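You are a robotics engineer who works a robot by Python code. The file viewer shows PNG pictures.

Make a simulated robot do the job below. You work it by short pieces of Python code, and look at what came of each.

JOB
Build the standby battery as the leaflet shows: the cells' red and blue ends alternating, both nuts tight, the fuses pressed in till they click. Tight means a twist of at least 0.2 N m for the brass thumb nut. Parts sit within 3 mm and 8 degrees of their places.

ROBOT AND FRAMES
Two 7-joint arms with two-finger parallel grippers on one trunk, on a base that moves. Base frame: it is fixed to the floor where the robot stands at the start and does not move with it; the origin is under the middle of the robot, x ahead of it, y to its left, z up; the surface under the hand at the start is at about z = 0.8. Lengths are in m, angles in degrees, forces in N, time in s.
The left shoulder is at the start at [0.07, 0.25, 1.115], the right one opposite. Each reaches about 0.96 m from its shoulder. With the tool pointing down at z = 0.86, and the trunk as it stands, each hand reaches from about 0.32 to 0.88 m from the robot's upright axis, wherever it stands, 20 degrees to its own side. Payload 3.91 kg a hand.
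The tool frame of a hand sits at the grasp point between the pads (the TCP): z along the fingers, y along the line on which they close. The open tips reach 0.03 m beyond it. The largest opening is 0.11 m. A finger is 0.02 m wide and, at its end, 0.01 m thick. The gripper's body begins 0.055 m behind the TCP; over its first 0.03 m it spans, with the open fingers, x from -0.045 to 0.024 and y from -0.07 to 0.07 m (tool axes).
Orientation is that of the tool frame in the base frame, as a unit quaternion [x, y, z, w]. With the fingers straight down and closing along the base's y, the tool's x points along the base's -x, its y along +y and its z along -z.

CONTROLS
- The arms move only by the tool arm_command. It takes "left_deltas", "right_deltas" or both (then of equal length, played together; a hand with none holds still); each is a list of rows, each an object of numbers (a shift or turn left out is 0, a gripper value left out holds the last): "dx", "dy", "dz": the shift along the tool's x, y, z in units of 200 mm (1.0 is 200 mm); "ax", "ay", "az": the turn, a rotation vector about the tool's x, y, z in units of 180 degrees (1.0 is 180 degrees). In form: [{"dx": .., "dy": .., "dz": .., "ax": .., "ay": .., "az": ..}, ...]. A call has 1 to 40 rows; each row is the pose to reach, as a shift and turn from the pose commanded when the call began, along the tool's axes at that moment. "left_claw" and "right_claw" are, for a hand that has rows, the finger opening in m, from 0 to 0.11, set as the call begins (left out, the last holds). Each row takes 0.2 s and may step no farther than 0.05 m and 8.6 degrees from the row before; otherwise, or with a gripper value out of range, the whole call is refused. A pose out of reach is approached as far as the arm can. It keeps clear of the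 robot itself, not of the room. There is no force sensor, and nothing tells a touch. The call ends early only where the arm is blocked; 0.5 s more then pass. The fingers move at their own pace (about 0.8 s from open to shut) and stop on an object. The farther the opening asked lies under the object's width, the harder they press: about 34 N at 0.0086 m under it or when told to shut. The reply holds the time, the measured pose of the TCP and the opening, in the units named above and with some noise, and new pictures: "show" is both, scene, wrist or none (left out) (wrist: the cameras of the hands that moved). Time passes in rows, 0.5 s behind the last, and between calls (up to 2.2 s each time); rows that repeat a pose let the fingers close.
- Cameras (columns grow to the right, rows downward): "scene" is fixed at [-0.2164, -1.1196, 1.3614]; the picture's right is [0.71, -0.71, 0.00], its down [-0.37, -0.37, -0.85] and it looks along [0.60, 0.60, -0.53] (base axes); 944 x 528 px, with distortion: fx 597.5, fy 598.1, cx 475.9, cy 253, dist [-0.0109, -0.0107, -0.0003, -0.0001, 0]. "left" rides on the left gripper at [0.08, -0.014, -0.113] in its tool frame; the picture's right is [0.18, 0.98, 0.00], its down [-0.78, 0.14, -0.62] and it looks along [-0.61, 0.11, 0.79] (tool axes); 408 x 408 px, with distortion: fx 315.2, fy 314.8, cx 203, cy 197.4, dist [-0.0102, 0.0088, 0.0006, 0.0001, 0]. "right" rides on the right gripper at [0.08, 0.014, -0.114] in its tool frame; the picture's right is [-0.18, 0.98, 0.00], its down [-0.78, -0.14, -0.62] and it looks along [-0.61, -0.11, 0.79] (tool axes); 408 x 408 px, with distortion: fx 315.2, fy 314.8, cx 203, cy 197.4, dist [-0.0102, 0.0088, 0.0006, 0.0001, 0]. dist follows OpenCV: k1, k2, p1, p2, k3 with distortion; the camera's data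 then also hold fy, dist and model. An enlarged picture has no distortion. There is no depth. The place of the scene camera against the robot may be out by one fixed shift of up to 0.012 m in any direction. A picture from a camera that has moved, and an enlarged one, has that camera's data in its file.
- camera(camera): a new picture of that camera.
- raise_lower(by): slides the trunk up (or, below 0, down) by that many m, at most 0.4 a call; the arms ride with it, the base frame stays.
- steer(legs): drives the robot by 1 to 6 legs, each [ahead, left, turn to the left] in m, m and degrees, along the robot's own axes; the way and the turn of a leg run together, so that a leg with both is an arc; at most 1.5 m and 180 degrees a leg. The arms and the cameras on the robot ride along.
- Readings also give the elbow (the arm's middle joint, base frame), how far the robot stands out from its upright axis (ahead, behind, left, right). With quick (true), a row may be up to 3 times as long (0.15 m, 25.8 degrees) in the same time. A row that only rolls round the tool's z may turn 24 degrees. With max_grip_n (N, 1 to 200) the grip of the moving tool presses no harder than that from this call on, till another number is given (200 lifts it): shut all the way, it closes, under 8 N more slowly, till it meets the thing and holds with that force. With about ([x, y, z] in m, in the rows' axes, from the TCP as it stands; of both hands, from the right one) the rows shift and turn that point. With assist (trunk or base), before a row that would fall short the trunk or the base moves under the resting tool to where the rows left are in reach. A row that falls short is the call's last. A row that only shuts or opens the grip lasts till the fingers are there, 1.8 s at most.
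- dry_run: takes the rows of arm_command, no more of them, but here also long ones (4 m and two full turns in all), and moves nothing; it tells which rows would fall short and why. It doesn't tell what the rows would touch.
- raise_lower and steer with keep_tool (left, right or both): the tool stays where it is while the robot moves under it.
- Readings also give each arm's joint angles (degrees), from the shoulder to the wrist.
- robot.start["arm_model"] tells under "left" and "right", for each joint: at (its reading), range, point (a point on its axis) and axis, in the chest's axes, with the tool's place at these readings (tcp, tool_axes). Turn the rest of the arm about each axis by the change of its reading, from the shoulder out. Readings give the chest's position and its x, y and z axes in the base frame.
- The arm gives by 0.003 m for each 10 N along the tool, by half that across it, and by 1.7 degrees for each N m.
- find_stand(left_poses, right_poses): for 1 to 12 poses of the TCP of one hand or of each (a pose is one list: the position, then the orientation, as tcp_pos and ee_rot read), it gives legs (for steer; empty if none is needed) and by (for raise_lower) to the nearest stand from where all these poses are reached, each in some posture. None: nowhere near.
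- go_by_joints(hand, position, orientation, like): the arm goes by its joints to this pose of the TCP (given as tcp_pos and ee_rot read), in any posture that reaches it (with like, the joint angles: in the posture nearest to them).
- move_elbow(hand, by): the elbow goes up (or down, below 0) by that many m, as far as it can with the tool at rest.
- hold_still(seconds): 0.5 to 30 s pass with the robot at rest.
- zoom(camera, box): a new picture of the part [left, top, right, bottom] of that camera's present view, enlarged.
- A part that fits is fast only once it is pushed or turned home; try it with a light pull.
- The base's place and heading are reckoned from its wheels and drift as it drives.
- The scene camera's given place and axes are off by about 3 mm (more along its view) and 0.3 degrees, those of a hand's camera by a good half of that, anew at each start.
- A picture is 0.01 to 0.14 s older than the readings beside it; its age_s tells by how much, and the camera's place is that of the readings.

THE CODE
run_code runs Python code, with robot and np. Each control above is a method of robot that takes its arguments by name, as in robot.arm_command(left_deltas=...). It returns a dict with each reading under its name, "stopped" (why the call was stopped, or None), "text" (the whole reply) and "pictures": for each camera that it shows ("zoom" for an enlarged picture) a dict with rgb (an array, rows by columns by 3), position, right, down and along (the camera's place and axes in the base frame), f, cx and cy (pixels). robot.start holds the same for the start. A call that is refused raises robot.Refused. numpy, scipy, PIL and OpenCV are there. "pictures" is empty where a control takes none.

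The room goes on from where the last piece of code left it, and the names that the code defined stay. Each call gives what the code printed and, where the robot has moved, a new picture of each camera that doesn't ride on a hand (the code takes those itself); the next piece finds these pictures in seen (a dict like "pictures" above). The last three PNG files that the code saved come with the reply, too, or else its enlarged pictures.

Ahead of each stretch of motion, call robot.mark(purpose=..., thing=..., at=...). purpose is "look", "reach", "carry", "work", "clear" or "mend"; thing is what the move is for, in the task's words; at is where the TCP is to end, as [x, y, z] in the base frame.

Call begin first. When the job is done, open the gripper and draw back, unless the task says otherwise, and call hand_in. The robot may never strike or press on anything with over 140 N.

Request:
begin()

```text
The code runs in /workdir/runs/start0.
time_s: 0.0
left_tcp_pos: [0.5723, -0.0749, 1.083]
left_ee_rot: [0.0, 1.0, 0.0, -0.001]
left_width: 0.1101
left_joint angles: [100.3, 6.0, -79.6, 80.3, -81.7, 102.8, -103.8]
left_elbow: [0.4627, 0.2743, 1.1914]
right_tcp_pos: [0.4148, -0.5483, 1.123]
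right_ee_rot: [0.001, 1.0, 0.001, -0.001]
right_width: 0.1099
right_joint angles: [14.9, 111.2, -1.0, 106.3, 113.9, -97.6, 15.0]
right_elbow: [0.0517, -0.6222, 1.2627]
trunk travel left (down, up): [-0.55, 0.39]
robot x, y, heading: [0.0029, -0.0028, -0.1]
stands out: [0.619, 0.29, 0.342, 0.703]
chest position: [0.0058, -0.0019, 1.115]
chest axes: [[1.0, 0.0, -0.0032], [0.0, 1.0, 0.0021], [0.0032, -0.0021, 1.0]]
at 0 s; pictures: scene
```

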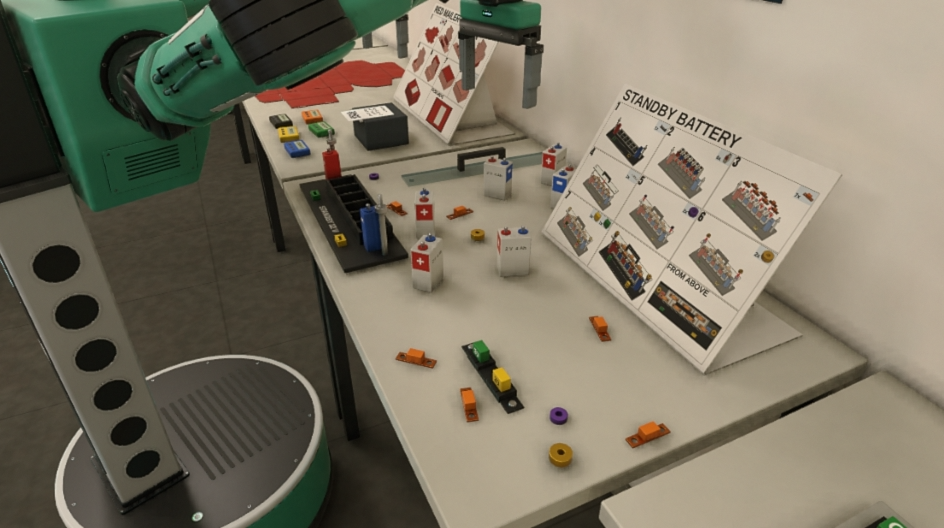

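```python
print(robot.start.keys())
import os
from PIL import Image
def sv(p,name):
    Image.fromarray(p['rgb']).save(name)
r=robot.zoom(camera='scene',box=[540,80,850,380])
print(r.keys()); p=r['pictures']['zoom']; print(p['rgb'].shape,{k:v for k,v in p.items() if k!='rgb'})
sv(p,'a.png')
r=robot.camera(camera='left'); sv(r['pictures']['left'],'b.png');print({k:v for k,v in r['pictures']['left'].items() if k!='rgb'})
r=robot.camera(camera='right'); sv(r['pictures']['right'],'c.png');print({k:v for k,v in r['pictures']['right'].items() if k!='rgb'})
print(robot.start)
```

```text
1.1196,  1.3614]), 'right': array([ 0.7062, -0.708 ,  0.    ]), 'down': array([-0.3732, -0.3723, -0.8498]), 'along': array([ 0.6016,  0.6001, -0.5271]), 'f': 1034.9, 'cx': 89.8, 'cy': 301.4, 'age_s': 0.117}
{'position': array([ 0.4925, -0.0879,  1.1964]), 'right': array([-0.1777,  0.9841,  0.001 ]), 'down': array([0.7766, 0.1396, 0.6143]), 'along': array([ 0.6044,  0.1099, -0.7891]), 'f': 315.2, 'cx': 203.0, 'cy': 197.4, 'fy': 314.8, 'dist': array([-0.0102,  0.0088,  0.0006,  0.0001,  0.    ]), 'model': 'radial', 'age_s': 0.117}
{'position': array([ 0.3352, -0.5339,  1.2387]), 'right': array([0.1781, 0.984 , 0.0014]), 'down': array([ 0.7754, -0.1412,  0.6154]), 'along': array([ 0.6057, -0.1086, -0.7882]), 'f': 315.2, 'cx': 203.0, 'cy': 197.4, 'fy': 314.8, 'dist': array([-0.0102,  0.0088,  0.0006,  0.0001,  0.    ]), 'model': 'radial', 'age_s': 0.126}
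{'stopped': None, 'text': 'time_s: 0.0\nleft_tcp_pos: [0.5723, -0.0749, 1.083]\nleft_ee_rot: [0.0, 1.0, 0.0, -0.001]\nleft_width: 0.1101\nleft_joint angles: [100.3, 6.0, -79.6, 80.3, -81.7, 102.8, -103.8]\nleft_elbow: [0.4627, 0.2743, 1.1914]\nright_tcp_pos: [0.4148, -0.5483, 1.123]\nright_ee_rot: [0.001, 1.0, 0.001, -0.001]\nright_width: 0.1099\nright_joint angles: [14.9, 111.2, -1.0, 106.3, 113.9, -97.6, 15.0]\nright_elbow: [0.0517, -0.6222, 1.2627]\ntrunk travel left (down, up): [-0.55, 0.39]\nrobot x, y, heading: [0.0029, -0.0028, -0.1]\nstands out: [0.619, 0.29, 0.342, 0.703]\nchest position: [0.0058, -0.0019, 1.115]\nchest axes: [[1.0, 0.0, -0.0032], [0.0, 1.0, 0.0021], [0.0032, -0.0021, 1.0]]', 'time_s': 0.0, 'left_tcp_pos': [0.5723, -0.0749, 1.083], 'left_ee_rot': [0.0, 1.0, 0.0, -0.001], 'left_width': 0.1101, 'left_joint angles': [100.3, 6.0, -79.6, 80.3, -81.7, 102.8, -103.8], 'left_elbow': [0.4627, 0.2743, 1.1914], 'right_tcp_pos': [0.4148, -0.5483, 1.123], 'right_ee_rot': [0.001, 1.0, 0.001, -0.001], 'right_width': 0.1099, 'right_joint angles': [14.9, 111.2, -1.0, 106.3, 113.9, -97.6, 15.0], 'right_elbow': [0.0517, -0.6222, 1.2627], 'trunk travel left (down, up)': [-0.55, 0.39], 'robot x, y, heading': [0.0029, -0.0028, -0.1], 'stands out': [0.619, 0.29, 0.342, 0.703], 'chest position': [0.0058, -0.0019, 1.115], 'chest axes': [[1.0, 0.0, -0.0032], [0.0, 1.0, 0.0021], [0.0032, -0.0021, 1.0]], 'pictures': {'scene': {'position': array([-0.2164, -1.1196,  1.3614]), 'right': array([ 0.7062, -0.708 ,  0.    ]), 'down': array([-0.3732, -0.3723, -0.8498]), 'along': array([ 0.6016,  0.6001, -0.5271]), 'f': 597.5, 'cx': 475.9, 'cy': 253.0, 'fy': 598.1, 'dist': array([-0.0109, -0.0107, -0.0003, -0.0001,  0.    ]), 'model': 'radial', 'age_s': 0.117, 'rgb': array([[[ 67,  79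,  60],
        [146, 162, 141],
        [151, 170, 147],
        ...,
        [195, 181, 163],
        [195, 181, 163],
        [195, 181, 163]],

       [[ 52,  63,  45],
        [110, 125, 105],
        [142, 160, 138],
        ...,
        [196, 183, 164],
        [195, 181, 162],
        [195, 182, 163]],

       [[ 45,  54,  36],
        [ 79,  92,  73],
        [126, 143, 122],
        ...,
        [195, 183, 163],
        [194, 181, 162],
        [194, 182, 163]],

       ...,

       [[ 73,  66,  54],
        [ 73,  66,  53],
        [ 72,  65,  52],
        ...,
        [160, 149, 126],
        [161, 150, 128],
        [162, 150, 128]],

       [[ 74,  67,  54],
        [ 74,  67,  54],
        [ 75,  68,  54],
        ...,
        [161, 151, 127],
        [160, 150, 127],
        [162, 151, 129]],

       [[ 75,  67,  54],
        [ 75,  67,  54],
        [ 74,  66,  54],
        ...,
        [162, 152, 129],
        [162, 152, 128],
        [161, 150, 128]]], shape=(528, 944, 3), dtype=uint8)}, 'right': {'position': array([ 0.3352, -0.5339,  1.2387]), 'right': array([0.1781, 0.984 , 0.0014]), 'down': array([ 0.7754, -0.1412,  0.6154]), 'along': array([ 0.6057, -0.1086, -0.7882]), 'f': 315.2, 'cx': 203.0, 'cy': 197.4, 'fy': 314.8, 'dist': array([-0.0102,  0.0088,  0.0006,  0.0001,  0.    ]), 'model': 'radial', 'age_s': 0.126, 'rgb': array([[[180, 167, 139],
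        [181, 167, 139],
        [179, 165, 138],
        ...,
        [173, 160, 134],
        [173, 160, 134],
        [172, 159, 134]],

       [[180, 166, 139],
        [181, 167, 140],
        [181, 166, 140],
        ...,
        [172, 159, 133],
        [172, 159, 134],
        [173, 160, 134]],

       [[180, 166, 140],
        [180, 166, 140],
        [179, 165, 139],
        ...,
        [174, 161, 136],
        [176, 162, 137],
        [175, 161, 135]],

       ...,

       [[ 39,  83,  55],
        [ 39,  83,  56],
        [ 39,  83,  55],
        ...,
        [ 51, 115,  81],
        [ 51, 115,  82],
        [ 51, 116,  82]],

       [[ 40,  83,  56],
        [ 38,  82,  55],
        [ 39,  82,  54],
        ...,
        [ 51, 115,  81],
        [ 52, 116,  83],
        [ 52, 117,  83]],

       [[ 39,  82,  55],
        [ 39,  82,  55],
        [ 39,  82,  55],
        ...,
        [ 53, 118,  84],
        [ 51, 116,  83],
        [ 53, 117,  83]]], shape=(408, 408, 3), dtype=uint8)}, 'left': {'position': array([ 0.4925, -0.0879,  1.1964]), 'right': array([-0.1777,  0.9841,  0.001 ]), 'down': array([0.7766, 0.1396, 0.6143]), 'along': array([ 0.6044,  0.1099, -0.7891]), 'f': 315.2, 'cx': 203.0, 'cy': 197.4, 'fy': 314.8, 'dist': array([-0.0102,  0.0088,  0.0006,  0.0001,  0.    ]), 'model': 'radial', 'age_s': 0.117, 'rgb': array([[[209, 199, 172],
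        [210, 201, 173],
        [210, 201, 173],
        ...,
        [222, 214, 188],
        [223, 215, 188],
        [223, 215, 189]],

       [[210, 201, 173],
        [210, 201, 173],
        [210, 201, 173],
        ...,
        [225, 217, 191],
        [224, 217, 191],
        [223, 216, 190]],

       [[210, 202, 174],
        [209, 201, 173],
        [210, 201, 173],
        ...,
        [225, 218, 192],
        [225, 218, 191],
        [225, 218, 192]],

       ...,

       [[101, 160, 132],
        [101, 161, 132],
        [103, 163, 133],
        ...,
        [ 57, 134,  99],
        [ 57, 134,  99],
        [ 57, 135, 100]],

       [[100, 159, 131],
        [ 99, 159, 130],
        [100, 161, 131],
        ...,
        [ 58, 135, 100],
        [ 57, 135, 100],
        [ 58, 135, 100]],

       [[ 97, 157, 129],
        [ 98, 159, 129],
        [ 97, 159, 128],
        ...,
        [ 60, 137, 102],
        [ 59, 136, 102],
        [ 60, 137, 103]]], shape=(408, 408, 3), dtype=uint8)}}, 'arm_model': {'left': {'at': [100.33, 6.05, -79.61, 80.33, -81.68, 102.8, -103.85], 'range': [[-66.0, 170.0], [-23.0, 147.0], [-147.0, 147.0], [2.0, 144.0], [-164.0, 164.0], [-115.0, 115.0], [-172.0, 172.0]], 'point': [[0.0664, 0.1767, 0.0002], [0.0664, 0.2523, 0.0], [0.1837, 0.265, 0.0218], [0.4589, 0.2751, 0.0765], [0.5054, 0.1684, 0.1062], [0.5639, -0.0696, 0.163], [0.5642, -0.0698, 0.108]], 'axis': [[0.0, -1.0, 0.0021], [-0.1826, 0.002, 0.9832], [-0.9777, -0.1058, -0.1813], [0.1983, -0.1813, -0.9632], [-0.2323, 0.946, -0.2259], [0.9709, 0.2395, 0.0045], [-0.0054, 0.0032, 1.0]], 'slides': [False, False, False, False, False, False, False], 'tcp': [0.5649, -0.0702, -0.027], 'tool_axes': [[-1.0, -0.0002, -0.0054], [-0.0002, 1.0, -0.0032], [0.0054, -0.0032, -1.0]]}, 'right': {'at':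 [14.86, 111.2, -0.95, 106.32, 113.92, -97.57, 14.97], 'range': [[-66.0, 170.0], [-23.0, 147.0], [-147.0, 147.0], [2.0, 144.0], [-164.0, 164.0], [-115.0, 115.0], [-172.0, 172.0]], 'point': [[0.0664, -0.1721, 0.0009], [0.0664, -0.2477, 0.0011], [0.0551, -0.3595, 0.0432], [0.0482, -0.6204, 0.1464], [0.1652, -0.608, 0.1707], [0.4059, -0.5435, 0.2049], [0.4062, -0.5436, 0.1499]], 'axis': [[0.0, -1.0, 0.0021], [-0.9657, -0.0005, -0.2597], [-0.0939, -0.9316, 0.3512], [-0.226, 0.3635, 0.9038], [0.9569, 0.2564, 0.1361], [0.2582, -0.9661, 0.0044], [0.0054, -0.0031, -1.0]], 'slides': [False, False, False, False, False, False, False], 'tcp': [0.407, -0.544, 0.0149], 'tool_axes': [[-1.0, 0.0001, -0.0054], [0.0001, 1.0, -0.0031], [0.0054, -0.0031, -1.0]]}}}
at 0 s; pictures: a.png, b.png, c.png
```

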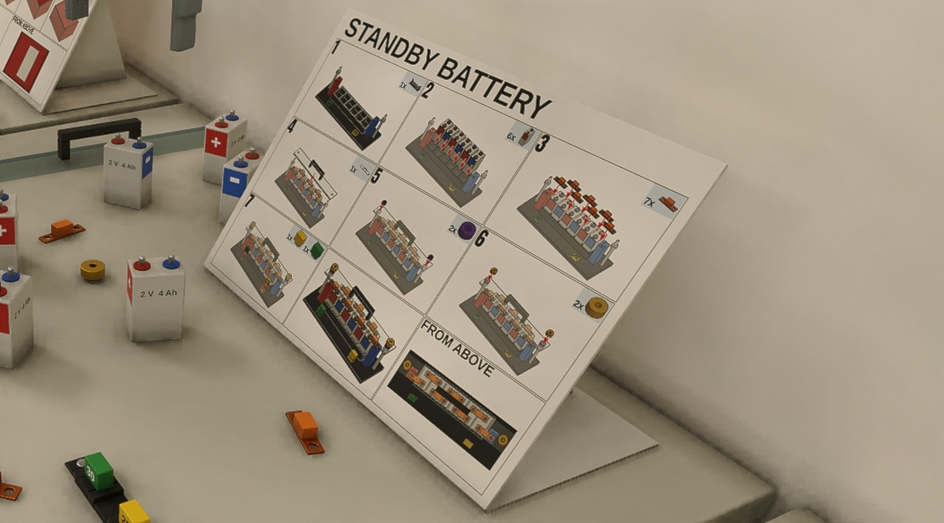

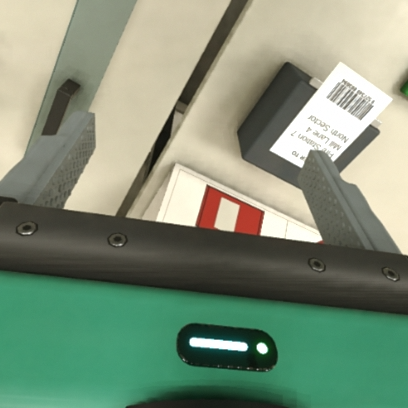

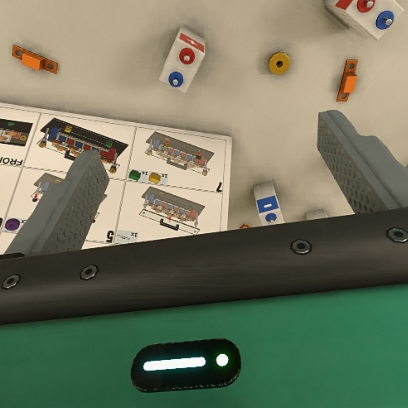

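```python
import cv2
def Z(cam,box):
    r=robot.zoom(camera=cam,box=box); return r['pictures']['zoom']
for i,b in enumerate([[595,100,755,200],[545,150,705,260],[680,150,840,250]]):
    p=Z('scene',b); print(p['rgb'].shape,p['f']); sv(p,f'z{i}.png')
```

```text
(523, 944, 3) 3111.9
(523, 944, 3) 2838.4
(523, 944, 3) 3106.6
at 0 s; pictures: z0.png, z1.png, z2.png
```

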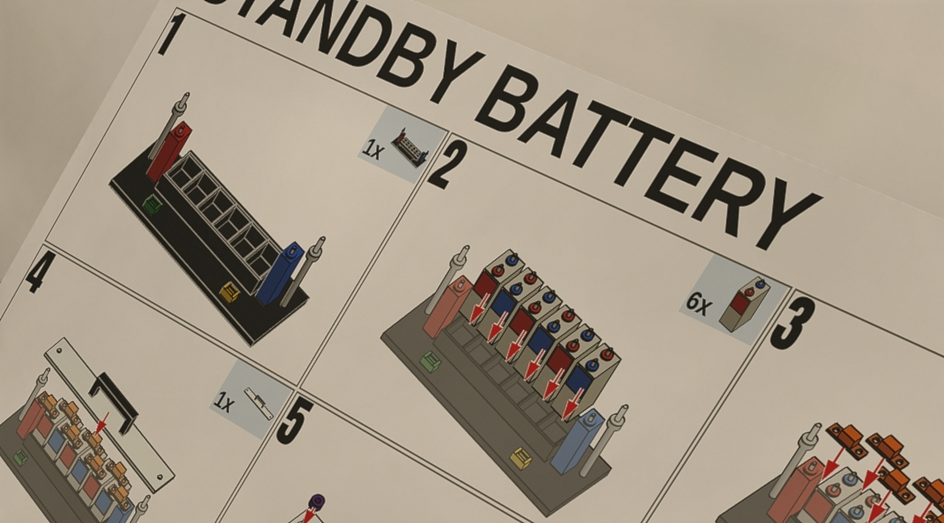

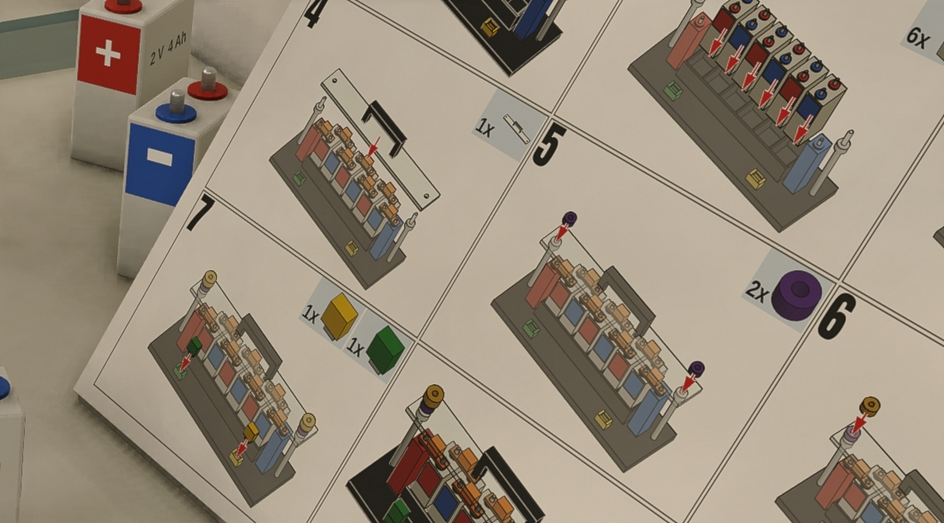

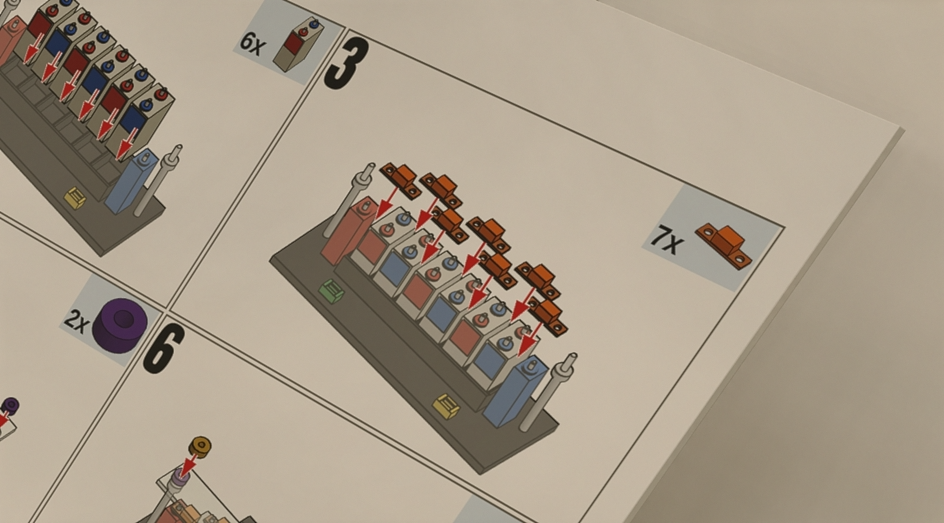

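```python
def ray(p,u,v):
    u=np.asarray(u,float);v=np.asarray(v,float)
    x=(u-p['cx'])/p['f']; y=(v-p['cy'])/p.get('fy',p['f'])
    if 'dist' in p and p['dist'] is not None:
        pts=np.stack([u,v],-1).reshape(-1,1,2)
        K=np.array([[p['f'],0,p['cx']],[0,p.get('fy',p['f']),p['cy']],[0,0,1]])
        q=cv2.undistortPoints(pts,K,np.array(p['dist'],float)).reshape(u.shape+(2,))
        x,y=q[...,0],q[...,1]
    d=x[...,None]*p['right']+y[...,None]*p['down']+p['along']
    return d/np.linalg.norm(d,axis=-1,keepdims=True)
def proj(p,P):
    P=np.asarray(P,float); d=P-p['position']
    R=np.stack([p['right'],p['down'],p['along']],1)
    c=d@np.linalg.inv(R).T
    x=c[...,0]/c[...,2]; y=c[...,1]/c[...,2]
    if 'dist' in p and p['dist'] is not None:
        k1,k2,p1,p2,k3=p['dist']; r2=x*x+y*y; s=1+k1*r2+k2*r2*r2+k3*r2**3
        x,y=x*s+2*p1*x*y+p2*(r2+2*x*x), y*s+p1*(r2+2*y*y)+2*p2*x*y
    return np.stack([x*p['f']+p['cx'],y*p.get('fy',p['f'])+p['cy']],-1)
def onz(p,u,v,z):
    d=ray(p,u,v); t=(z-p['position'][2])/d[...,2]
    return p['position']+t[...,None]*d
S0=robot.start['pictures']['scene']
tiles=[]
for t in range(0,528,70):
    for l in range(0,944,125):
        if l<220 or t<50: continue
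        if l>850: continue
        tiles.append(Z('scene',[l-16,t-8,min(l+141,944),min(t+80,528)]))
print(len(tiles),tiles[0]['f'],tiles[0]['rgb'].shape)
def warp(pics,P):
    out=np.zeros(P.shape[:2]+(3,),np.uint8); best=np.full(P.shape[:2],-1e9)
    for p in pics:
        uv=proj(p,P).astype(np.float32); h,w=p['rgb'].shape[:2]
        sc=np.minimum(np.minimum(uv[...,0],w-1-uv[...,0]),np.minimum(uv[...,1],h-1-uv[...,1]))
        m=(sc>0)&(sc>best)
        if not m.any(): continue
        im=cv2.remap(p['rgb'],uv[...,0],uv[...,1],cv2.INTER_CUBIC)
        out[m]=im[m]; best[m]=sc[m]
    return out
BL=onz(S0,542,232,0.8);BR=onz(S0,704,373,0.8);print(BL,BR)
# find top
e=(BR-BL)/np.linalg.norm(BR-BL)
def top(B,u,v):
    d=ray(S0,u,v); t=np.dot(B-S0['position'],e)/np.dot(d,e); return S0['position']+t*d
TL=top(BL,620,87);TR=top(BR,841,175);print(TL,TR)
def sheet(a0,a1,b0,b1,W):
    H=int(W*(b1-b0)*np.linalg.norm(TL-BL)/((a1-a0)*np.linalg.norm(BR-BL)))
    a,b=np.meshgrid(np.linspace(a0,a1,W),np.linspace(b0,b1,H)); a=a[...,None];b=b[...,None]
    P=(TL*(1-a)+TR*a)*(1-b)+(BL*(1-a)+BR*a)*b
    return warp(tiles,P)
Image.fromarray(sheet(0,1,0,1,1500)).save('a.png')
Image.fromarray(sheet(0.33,1,0.66,1,1500)).save('b.png')
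Image.fromarray(sheet(0.33,1,0.08,0.42,1500)).save('c.png')
```

```text
35 3530.2 (523, 944, 3)
[ 0.56580699 -0.51577977  0.8       ] [ 0.42439591 -0.91518912  0.8       ]
[ 0.69911094 -0.5629761   1.05734123] [ 0.56632511 -0.96543922  1.06142065]
at 0 s; pictures: a.png, b.png, c.png
```

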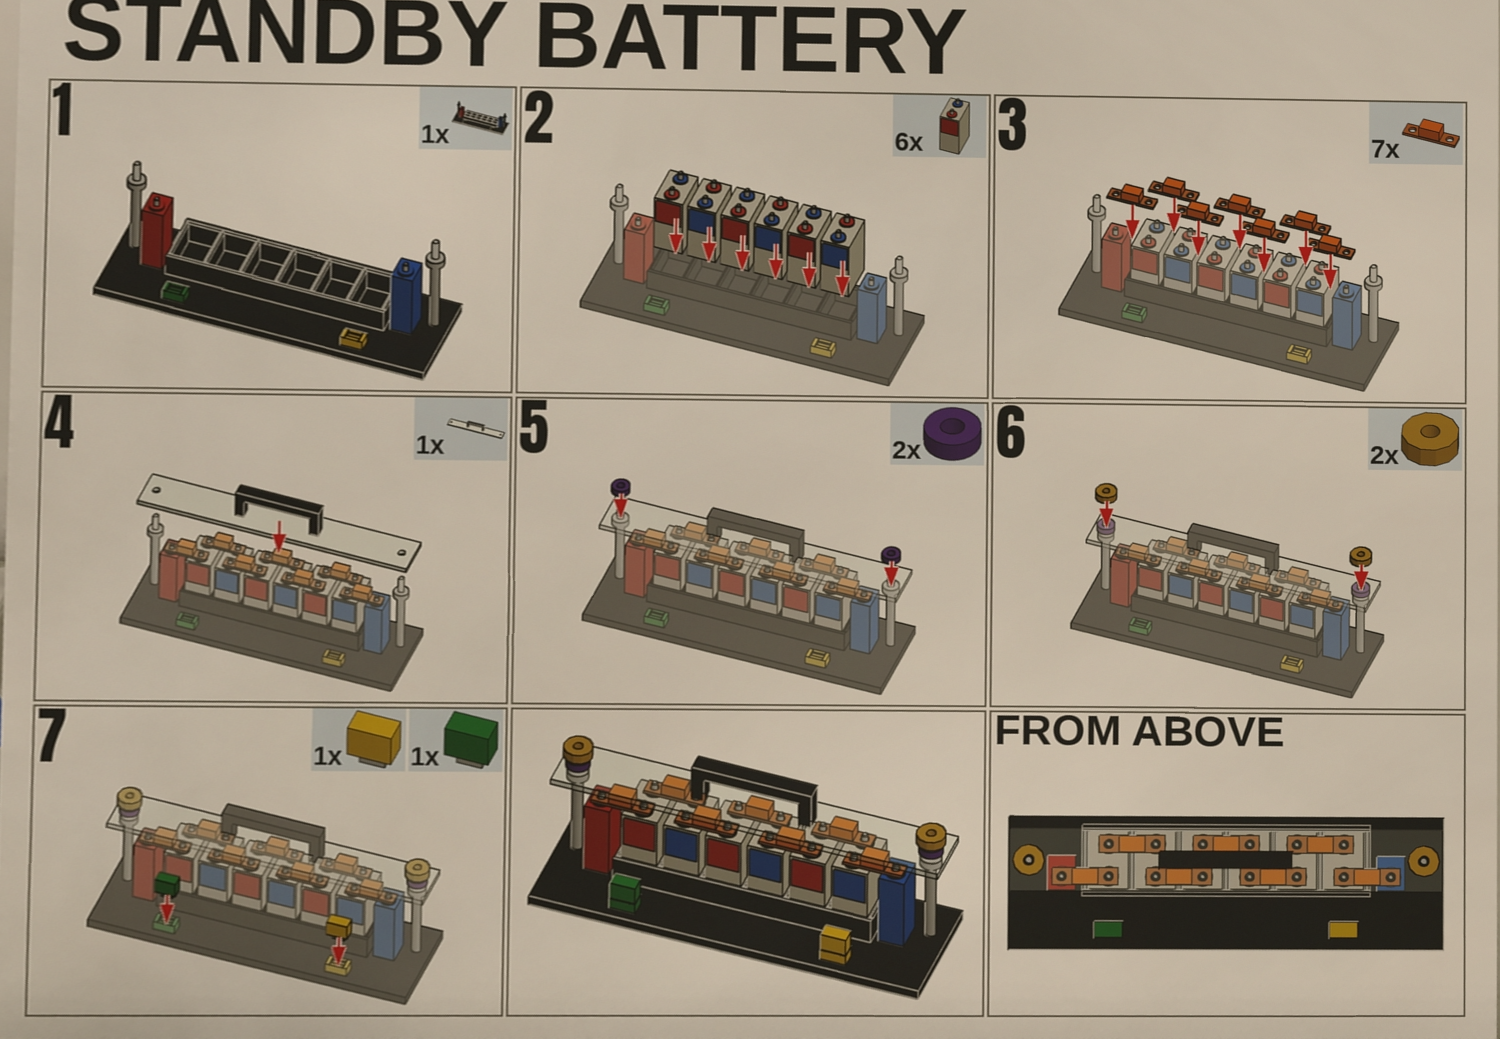

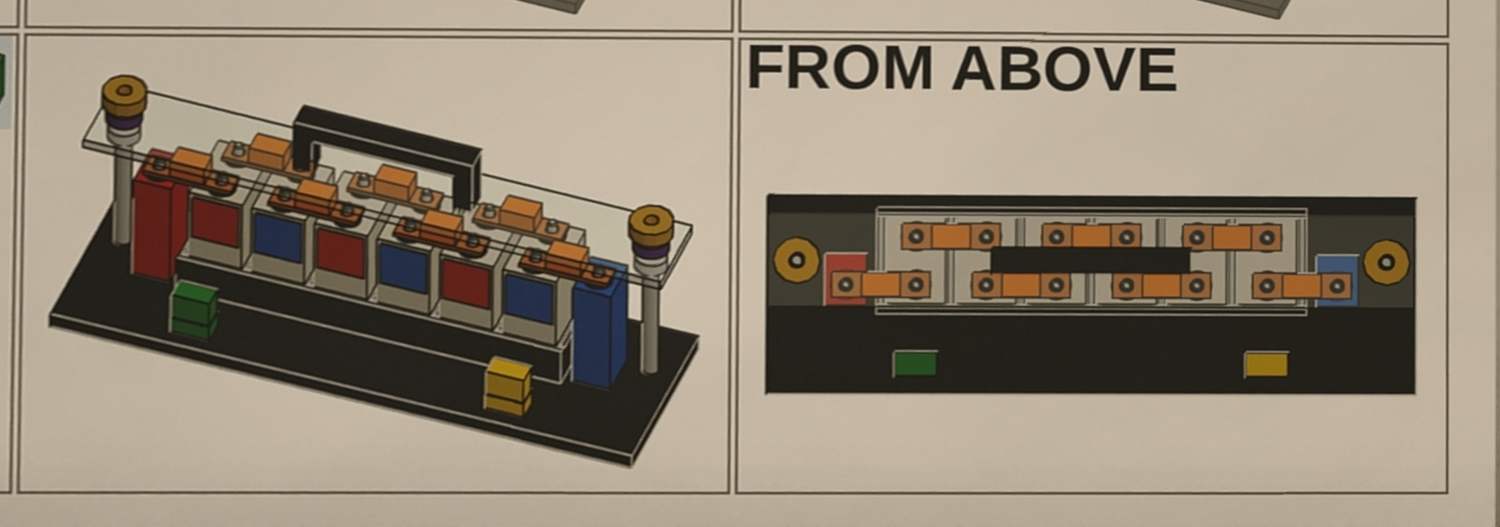

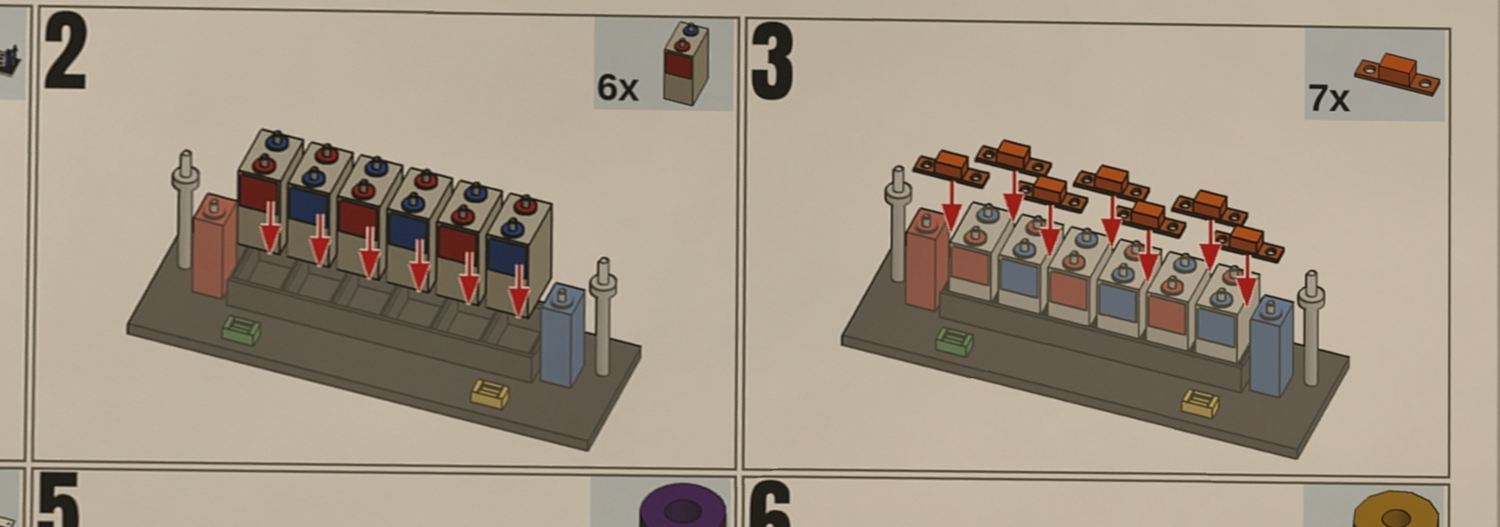

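```python
zA=Z('scene',[280,110,500,290]); sv(zA,'a.png')
zB=Z('scene',[390,130,610,300]); sv(zB,'b.png')
zC=Z('scene',[380,300,700,480]); sv(zC,'c.png')
```

```text
at 0 s; pictures: a.png, b.png, c.png
```

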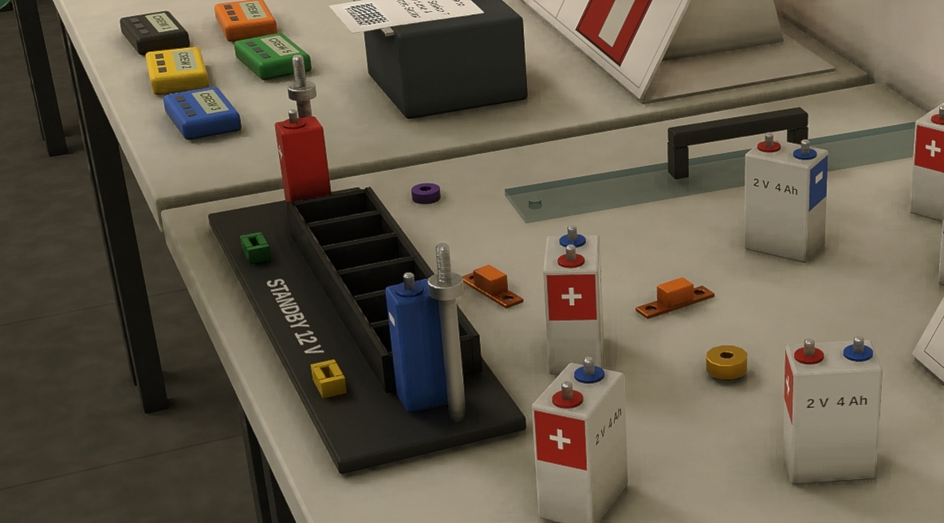

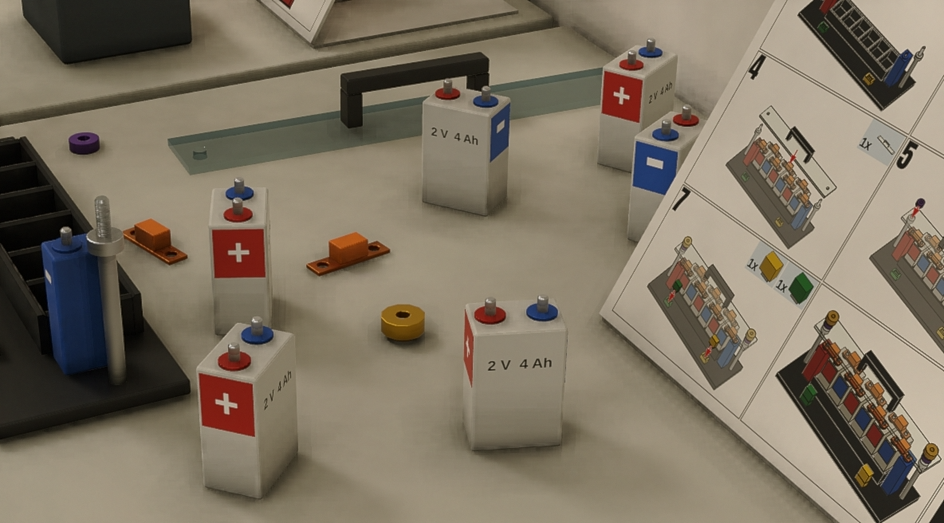

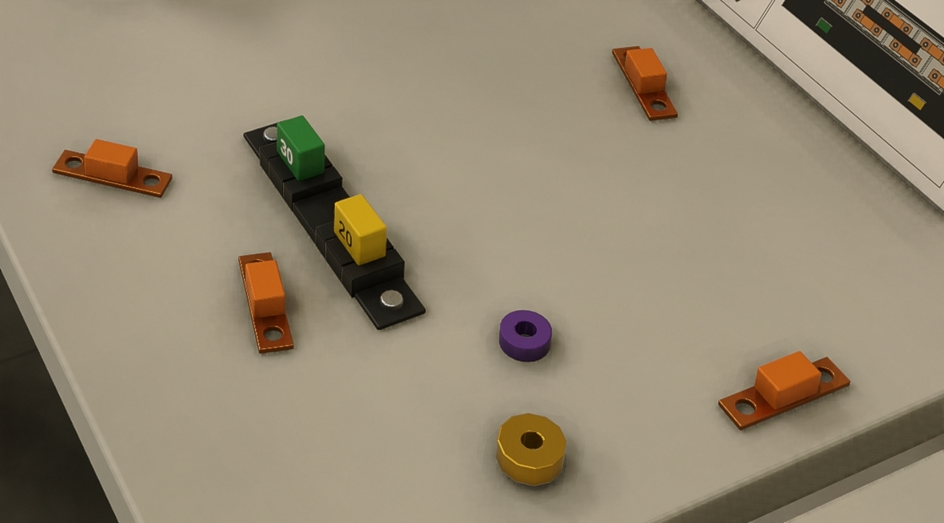

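```python
def ortho(pics,x0,x1,y0,y1,z,res=0.0007,grid=0.05):
    # up = +x, left = +y
    xs=np.arange(x1,x0,-res); ys=np.arange(y1,y0,-res)
    Y,X=np.meshgrid(ys,xs); P=np.stack([X,Y,np.full_like(X,z)],-1)
    im=warp(pics,P).copy()
    if grid:
        for x in np.arange(np.ceil(x0/grid)*grid,x1,grid):
            r=int(round((x1-x)/res)); im[r:r+1,::4]=(0,255,255); cv2.putText(im,f'{x:.3f}'.rstrip('0'),(2,r-2),0,0.4,(255,255,0),1)
        for y in np.arange(np.ceil(y0/grid)*grid,y1,grid):
            c=int(round((y1-y)/res)); im[::4,c:c+1]=(0,255,255); cv2.putText(im,f'{y:.3f}'.rstrip('0'),(c+2,12),0,0.4,(255,255,0),1)
    return im
Image.fromarray(ortho(tiles,0.0,0.95,-1.1,0.25,0.8,res=0.0009)).save('a.png')
RR=robot.start['pictures']['right'];LL=robot.start['pictures']['left']
Image.fromarray(ortho([RR,LL],0.0,0.95,-1.1,0.25,0.8,res=0.0009)).save('b.png')
```

```text
at 0 s; pictures: a.png, b.png
```

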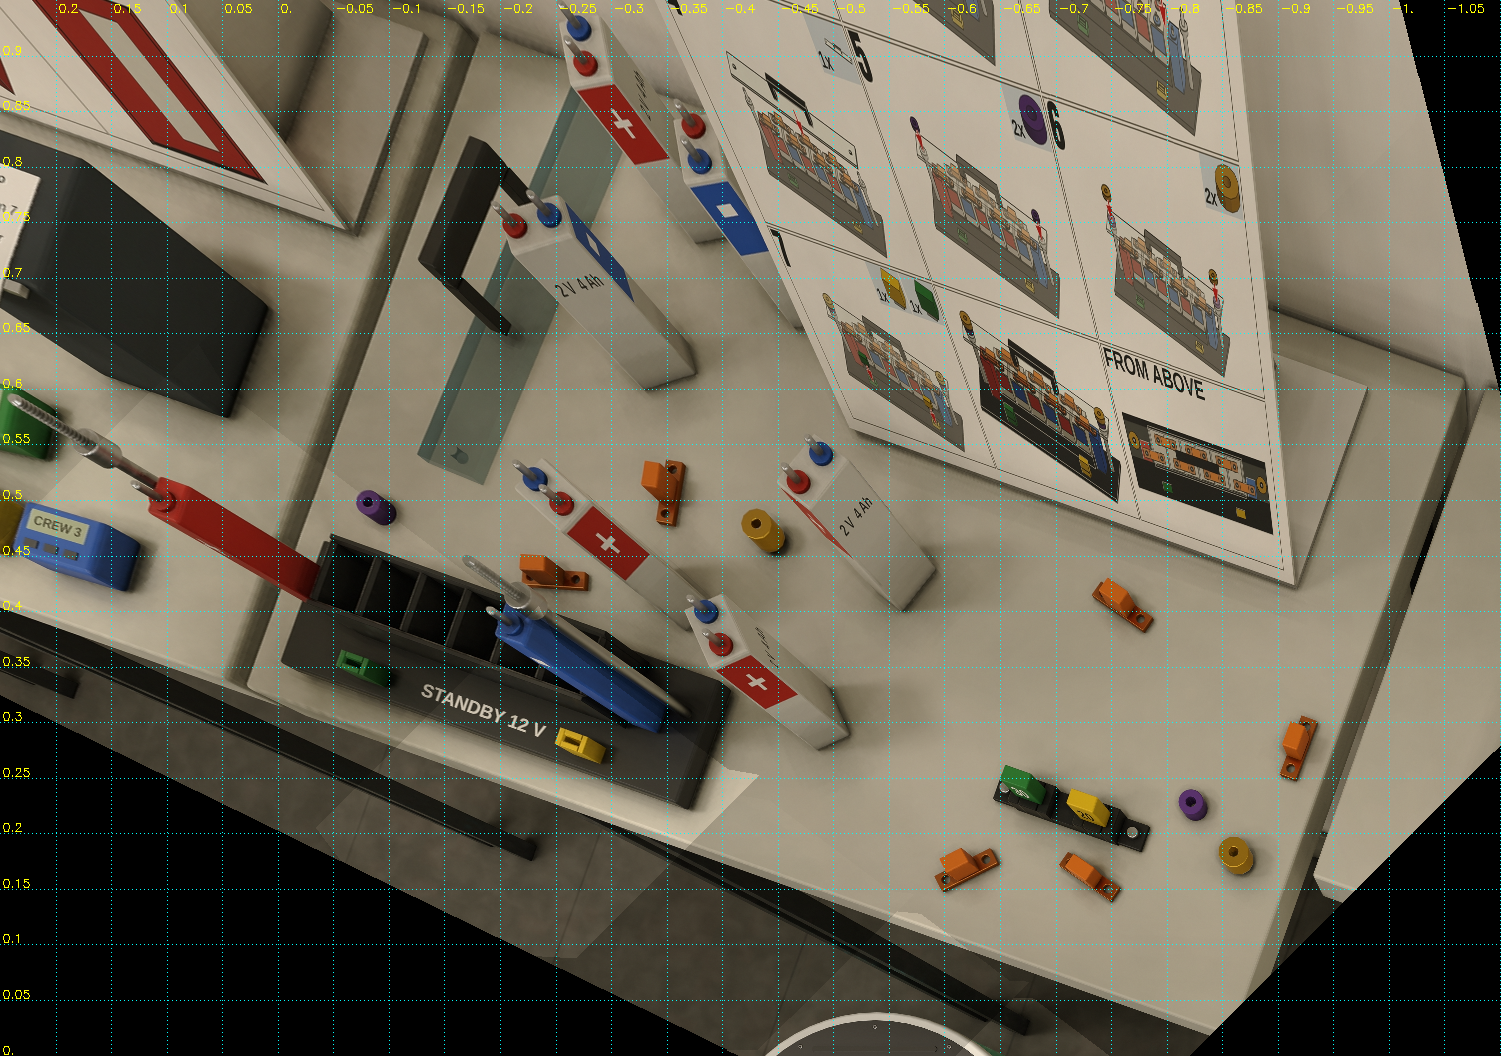

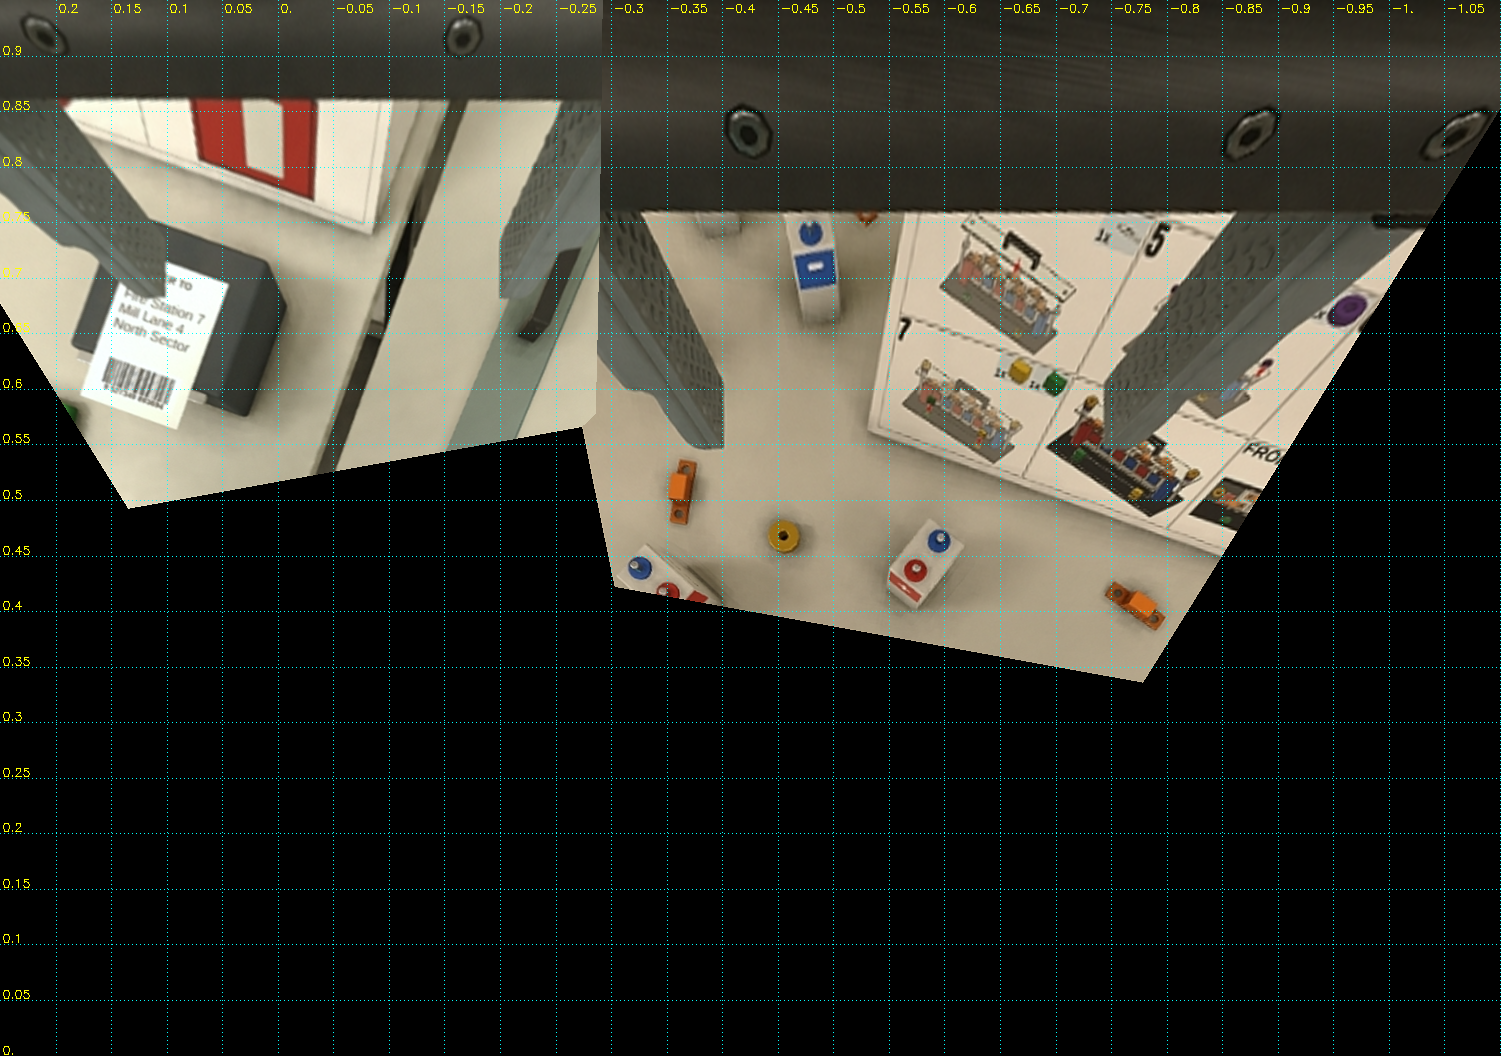

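```python
rA=Z('right',[140,0,408,130]); print(rA['rgb'].shape,{k:v for k,v in rA.items() if k!='rgb'}); sv(rA,'a.png')
rB=Z('right',[215,150,335,250]); print(rB['rgb'].shape,rB['f']); sv(rB,'b.png')
rC=Z('right',[150,20,218,100]); print(rC['rgb'].shape,rC['f']); sv(rC,'c.png')
import pickle
pickle.dump(dict(tiles=tiles,S0=S0,RR=RR,LL=LL),open('start.pkl','wb'))
```

```text
(408, 408, 3) {'position': array([ 0.3352, -0.5339,  1.2387]), 'right': array([0.1781, 0.984 , 0.0014]), 'down': array([ 0.7754, -0.1412,  0.6154]), 'along': array([ 0.6057, -0.1086, -0.7882]), 'f': 478.3, 'cx': 95.8, 'cy': 322.6, 'age_s': 0.126}
(408, 408, 3) 1069.2
(408, 408, 3) 1596.1
at 0 s; pictures: a.png, b.png, c.png
```

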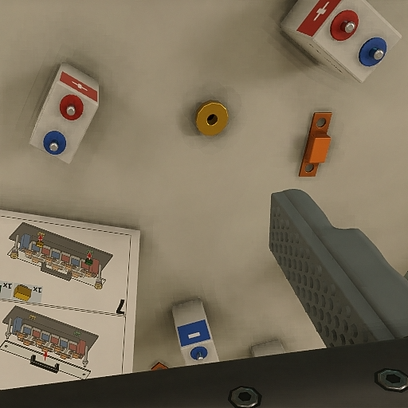

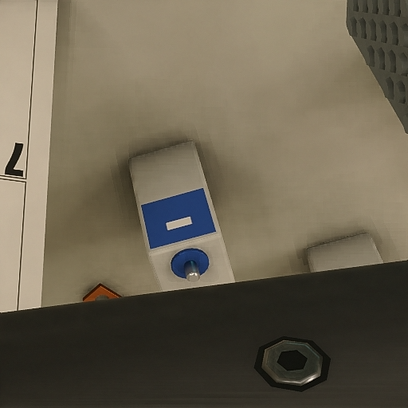

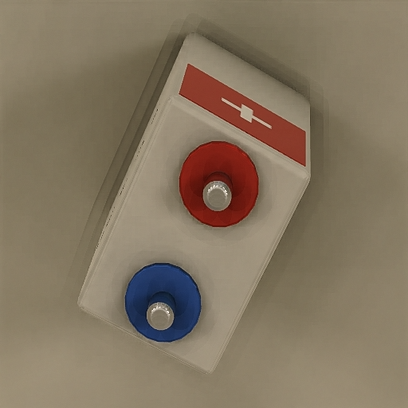

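```python
import time
from scipy.spatial.transform import Rotation as Rot, Slerp
from scipy.optimize import least_squares
np.set_printoptions(precision=4,suppress=True,linewidth=150)
def mosaic(cam,box,scale=4.0):
    """undistorted enlarged picture of box, stitched from zooms"""
    W,H=(944,523) if cam=='scene' else (408,408)
    FW,FH=(944,528) if cam=='scene' else (408,408)
    l,t,r,b=box; l=max(l,0);t=max(t,0);r=min(r,FW);b=min(b,FH)
    tw,th=W/scale,H/scale
    nx=max(1,int(np.ceil((r-l-0.12*tw)/(0.88*tw)))); ny=max(1,int(np.ceil((b-t-0.12*th)/(0.88*th))))
    xs=np.linspace(l,r-tw,nx) if nx>1 else [min(max((l+r-tw)/2,0),FW-tw)]
    ys=np.linspace(t,b-th,ny) if ny>1 else [min(max((t+b-th)/2,0),FH-th)]
    ps=[Z(cam,[float(x),float(y),float(x+tw),float(y+th)]) for y in ys for x in xs]
    f0,cx0,cy0=(597.5,475.9,253.0) if cam=='scene' else (315.2,203.0,197.4)
    q={k:ps[0][k] for k in('position','right','down','along')}
    for k in q: q[k]=np.mean([p[k] for p in ps],0)
    q.update(f=f0*scale,cx=(cx0-l)*scale,cy=(cy0-t)*scale,cam=cam)
    w,h=int((r-l)*scale),int((b-t)*scale)
    U,V=np.meshgrid(np.arange(w,dtype=np.float32),np.arange(h,dtype=np.float32))
    x=(U-q['cx'])/q['f'];y=(V-q['cy'])/q['f']
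    out=np.zeros((h,w,3),np.uint8);best=np.full((h,w),-1.0)
    for p in ps:
        u=(x*p['f']+p['cx']).astype(np.float32);v=(y*p['f']+p['cy']).astype(np.float32)
        sc=np.minimum(np.minimum(u,W-1-u),np.minimum(v,H-1-v)); m=(sc>=0)&(sc>best)
        im=cv2.remap(p['rgb'],u,v,cv2.INTER_CUBIC); out[m]=im[m];best[m]=sc[m]
    q['rgb']=out; q['spread']=np.std([p['position'] for p in ps],0)
    return q
def gridsv(p,name,step=100,gain=1.0,gamma=1.0):
    im=(np.clip((p['rgb']/255.)**gamma*gain,0,1)*255).astype(np.uint8).copy();h,w=im.shape[:2]
    for x in range(0,w,step):
        cv2.line(im,(x,0),(x,8),(0,255,255),1);cv2.putText(im,str(x),(x+2,18),0,0.35,(0,255,255),1)
        for y in range(0,h,step): cv2.drawMarker(im,(x,y),(0,255,255),cv2.MARKER_CROSS,5,1)
    for y in range(0,h,step): cv2.putText(im,str(y),(2,y-2),0,0.35,(0,255,255),1)
    Image.fromarray(im).save(name)
t0=time.time()
sT=mosaic('scene',[290,120,450,300],6); gridsv(sT,'a.png',gamma=0.6); print(time.time()-t0, sT['spread'])
sC=mosaic('scene',[400,130,590,300],6); gridsv(sC,'b.png')
r0=mosaic('right',[0,0,408,240],4); gridsv(r0,'c.png'); print(time.time()-t0,r0['spread'])
```

```text
15.573616981506348 [0. 0. 0.]
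46.86915850639343 [0. 0. 0.]
at 0 s; pictures: a.png, b.png, c.png
```

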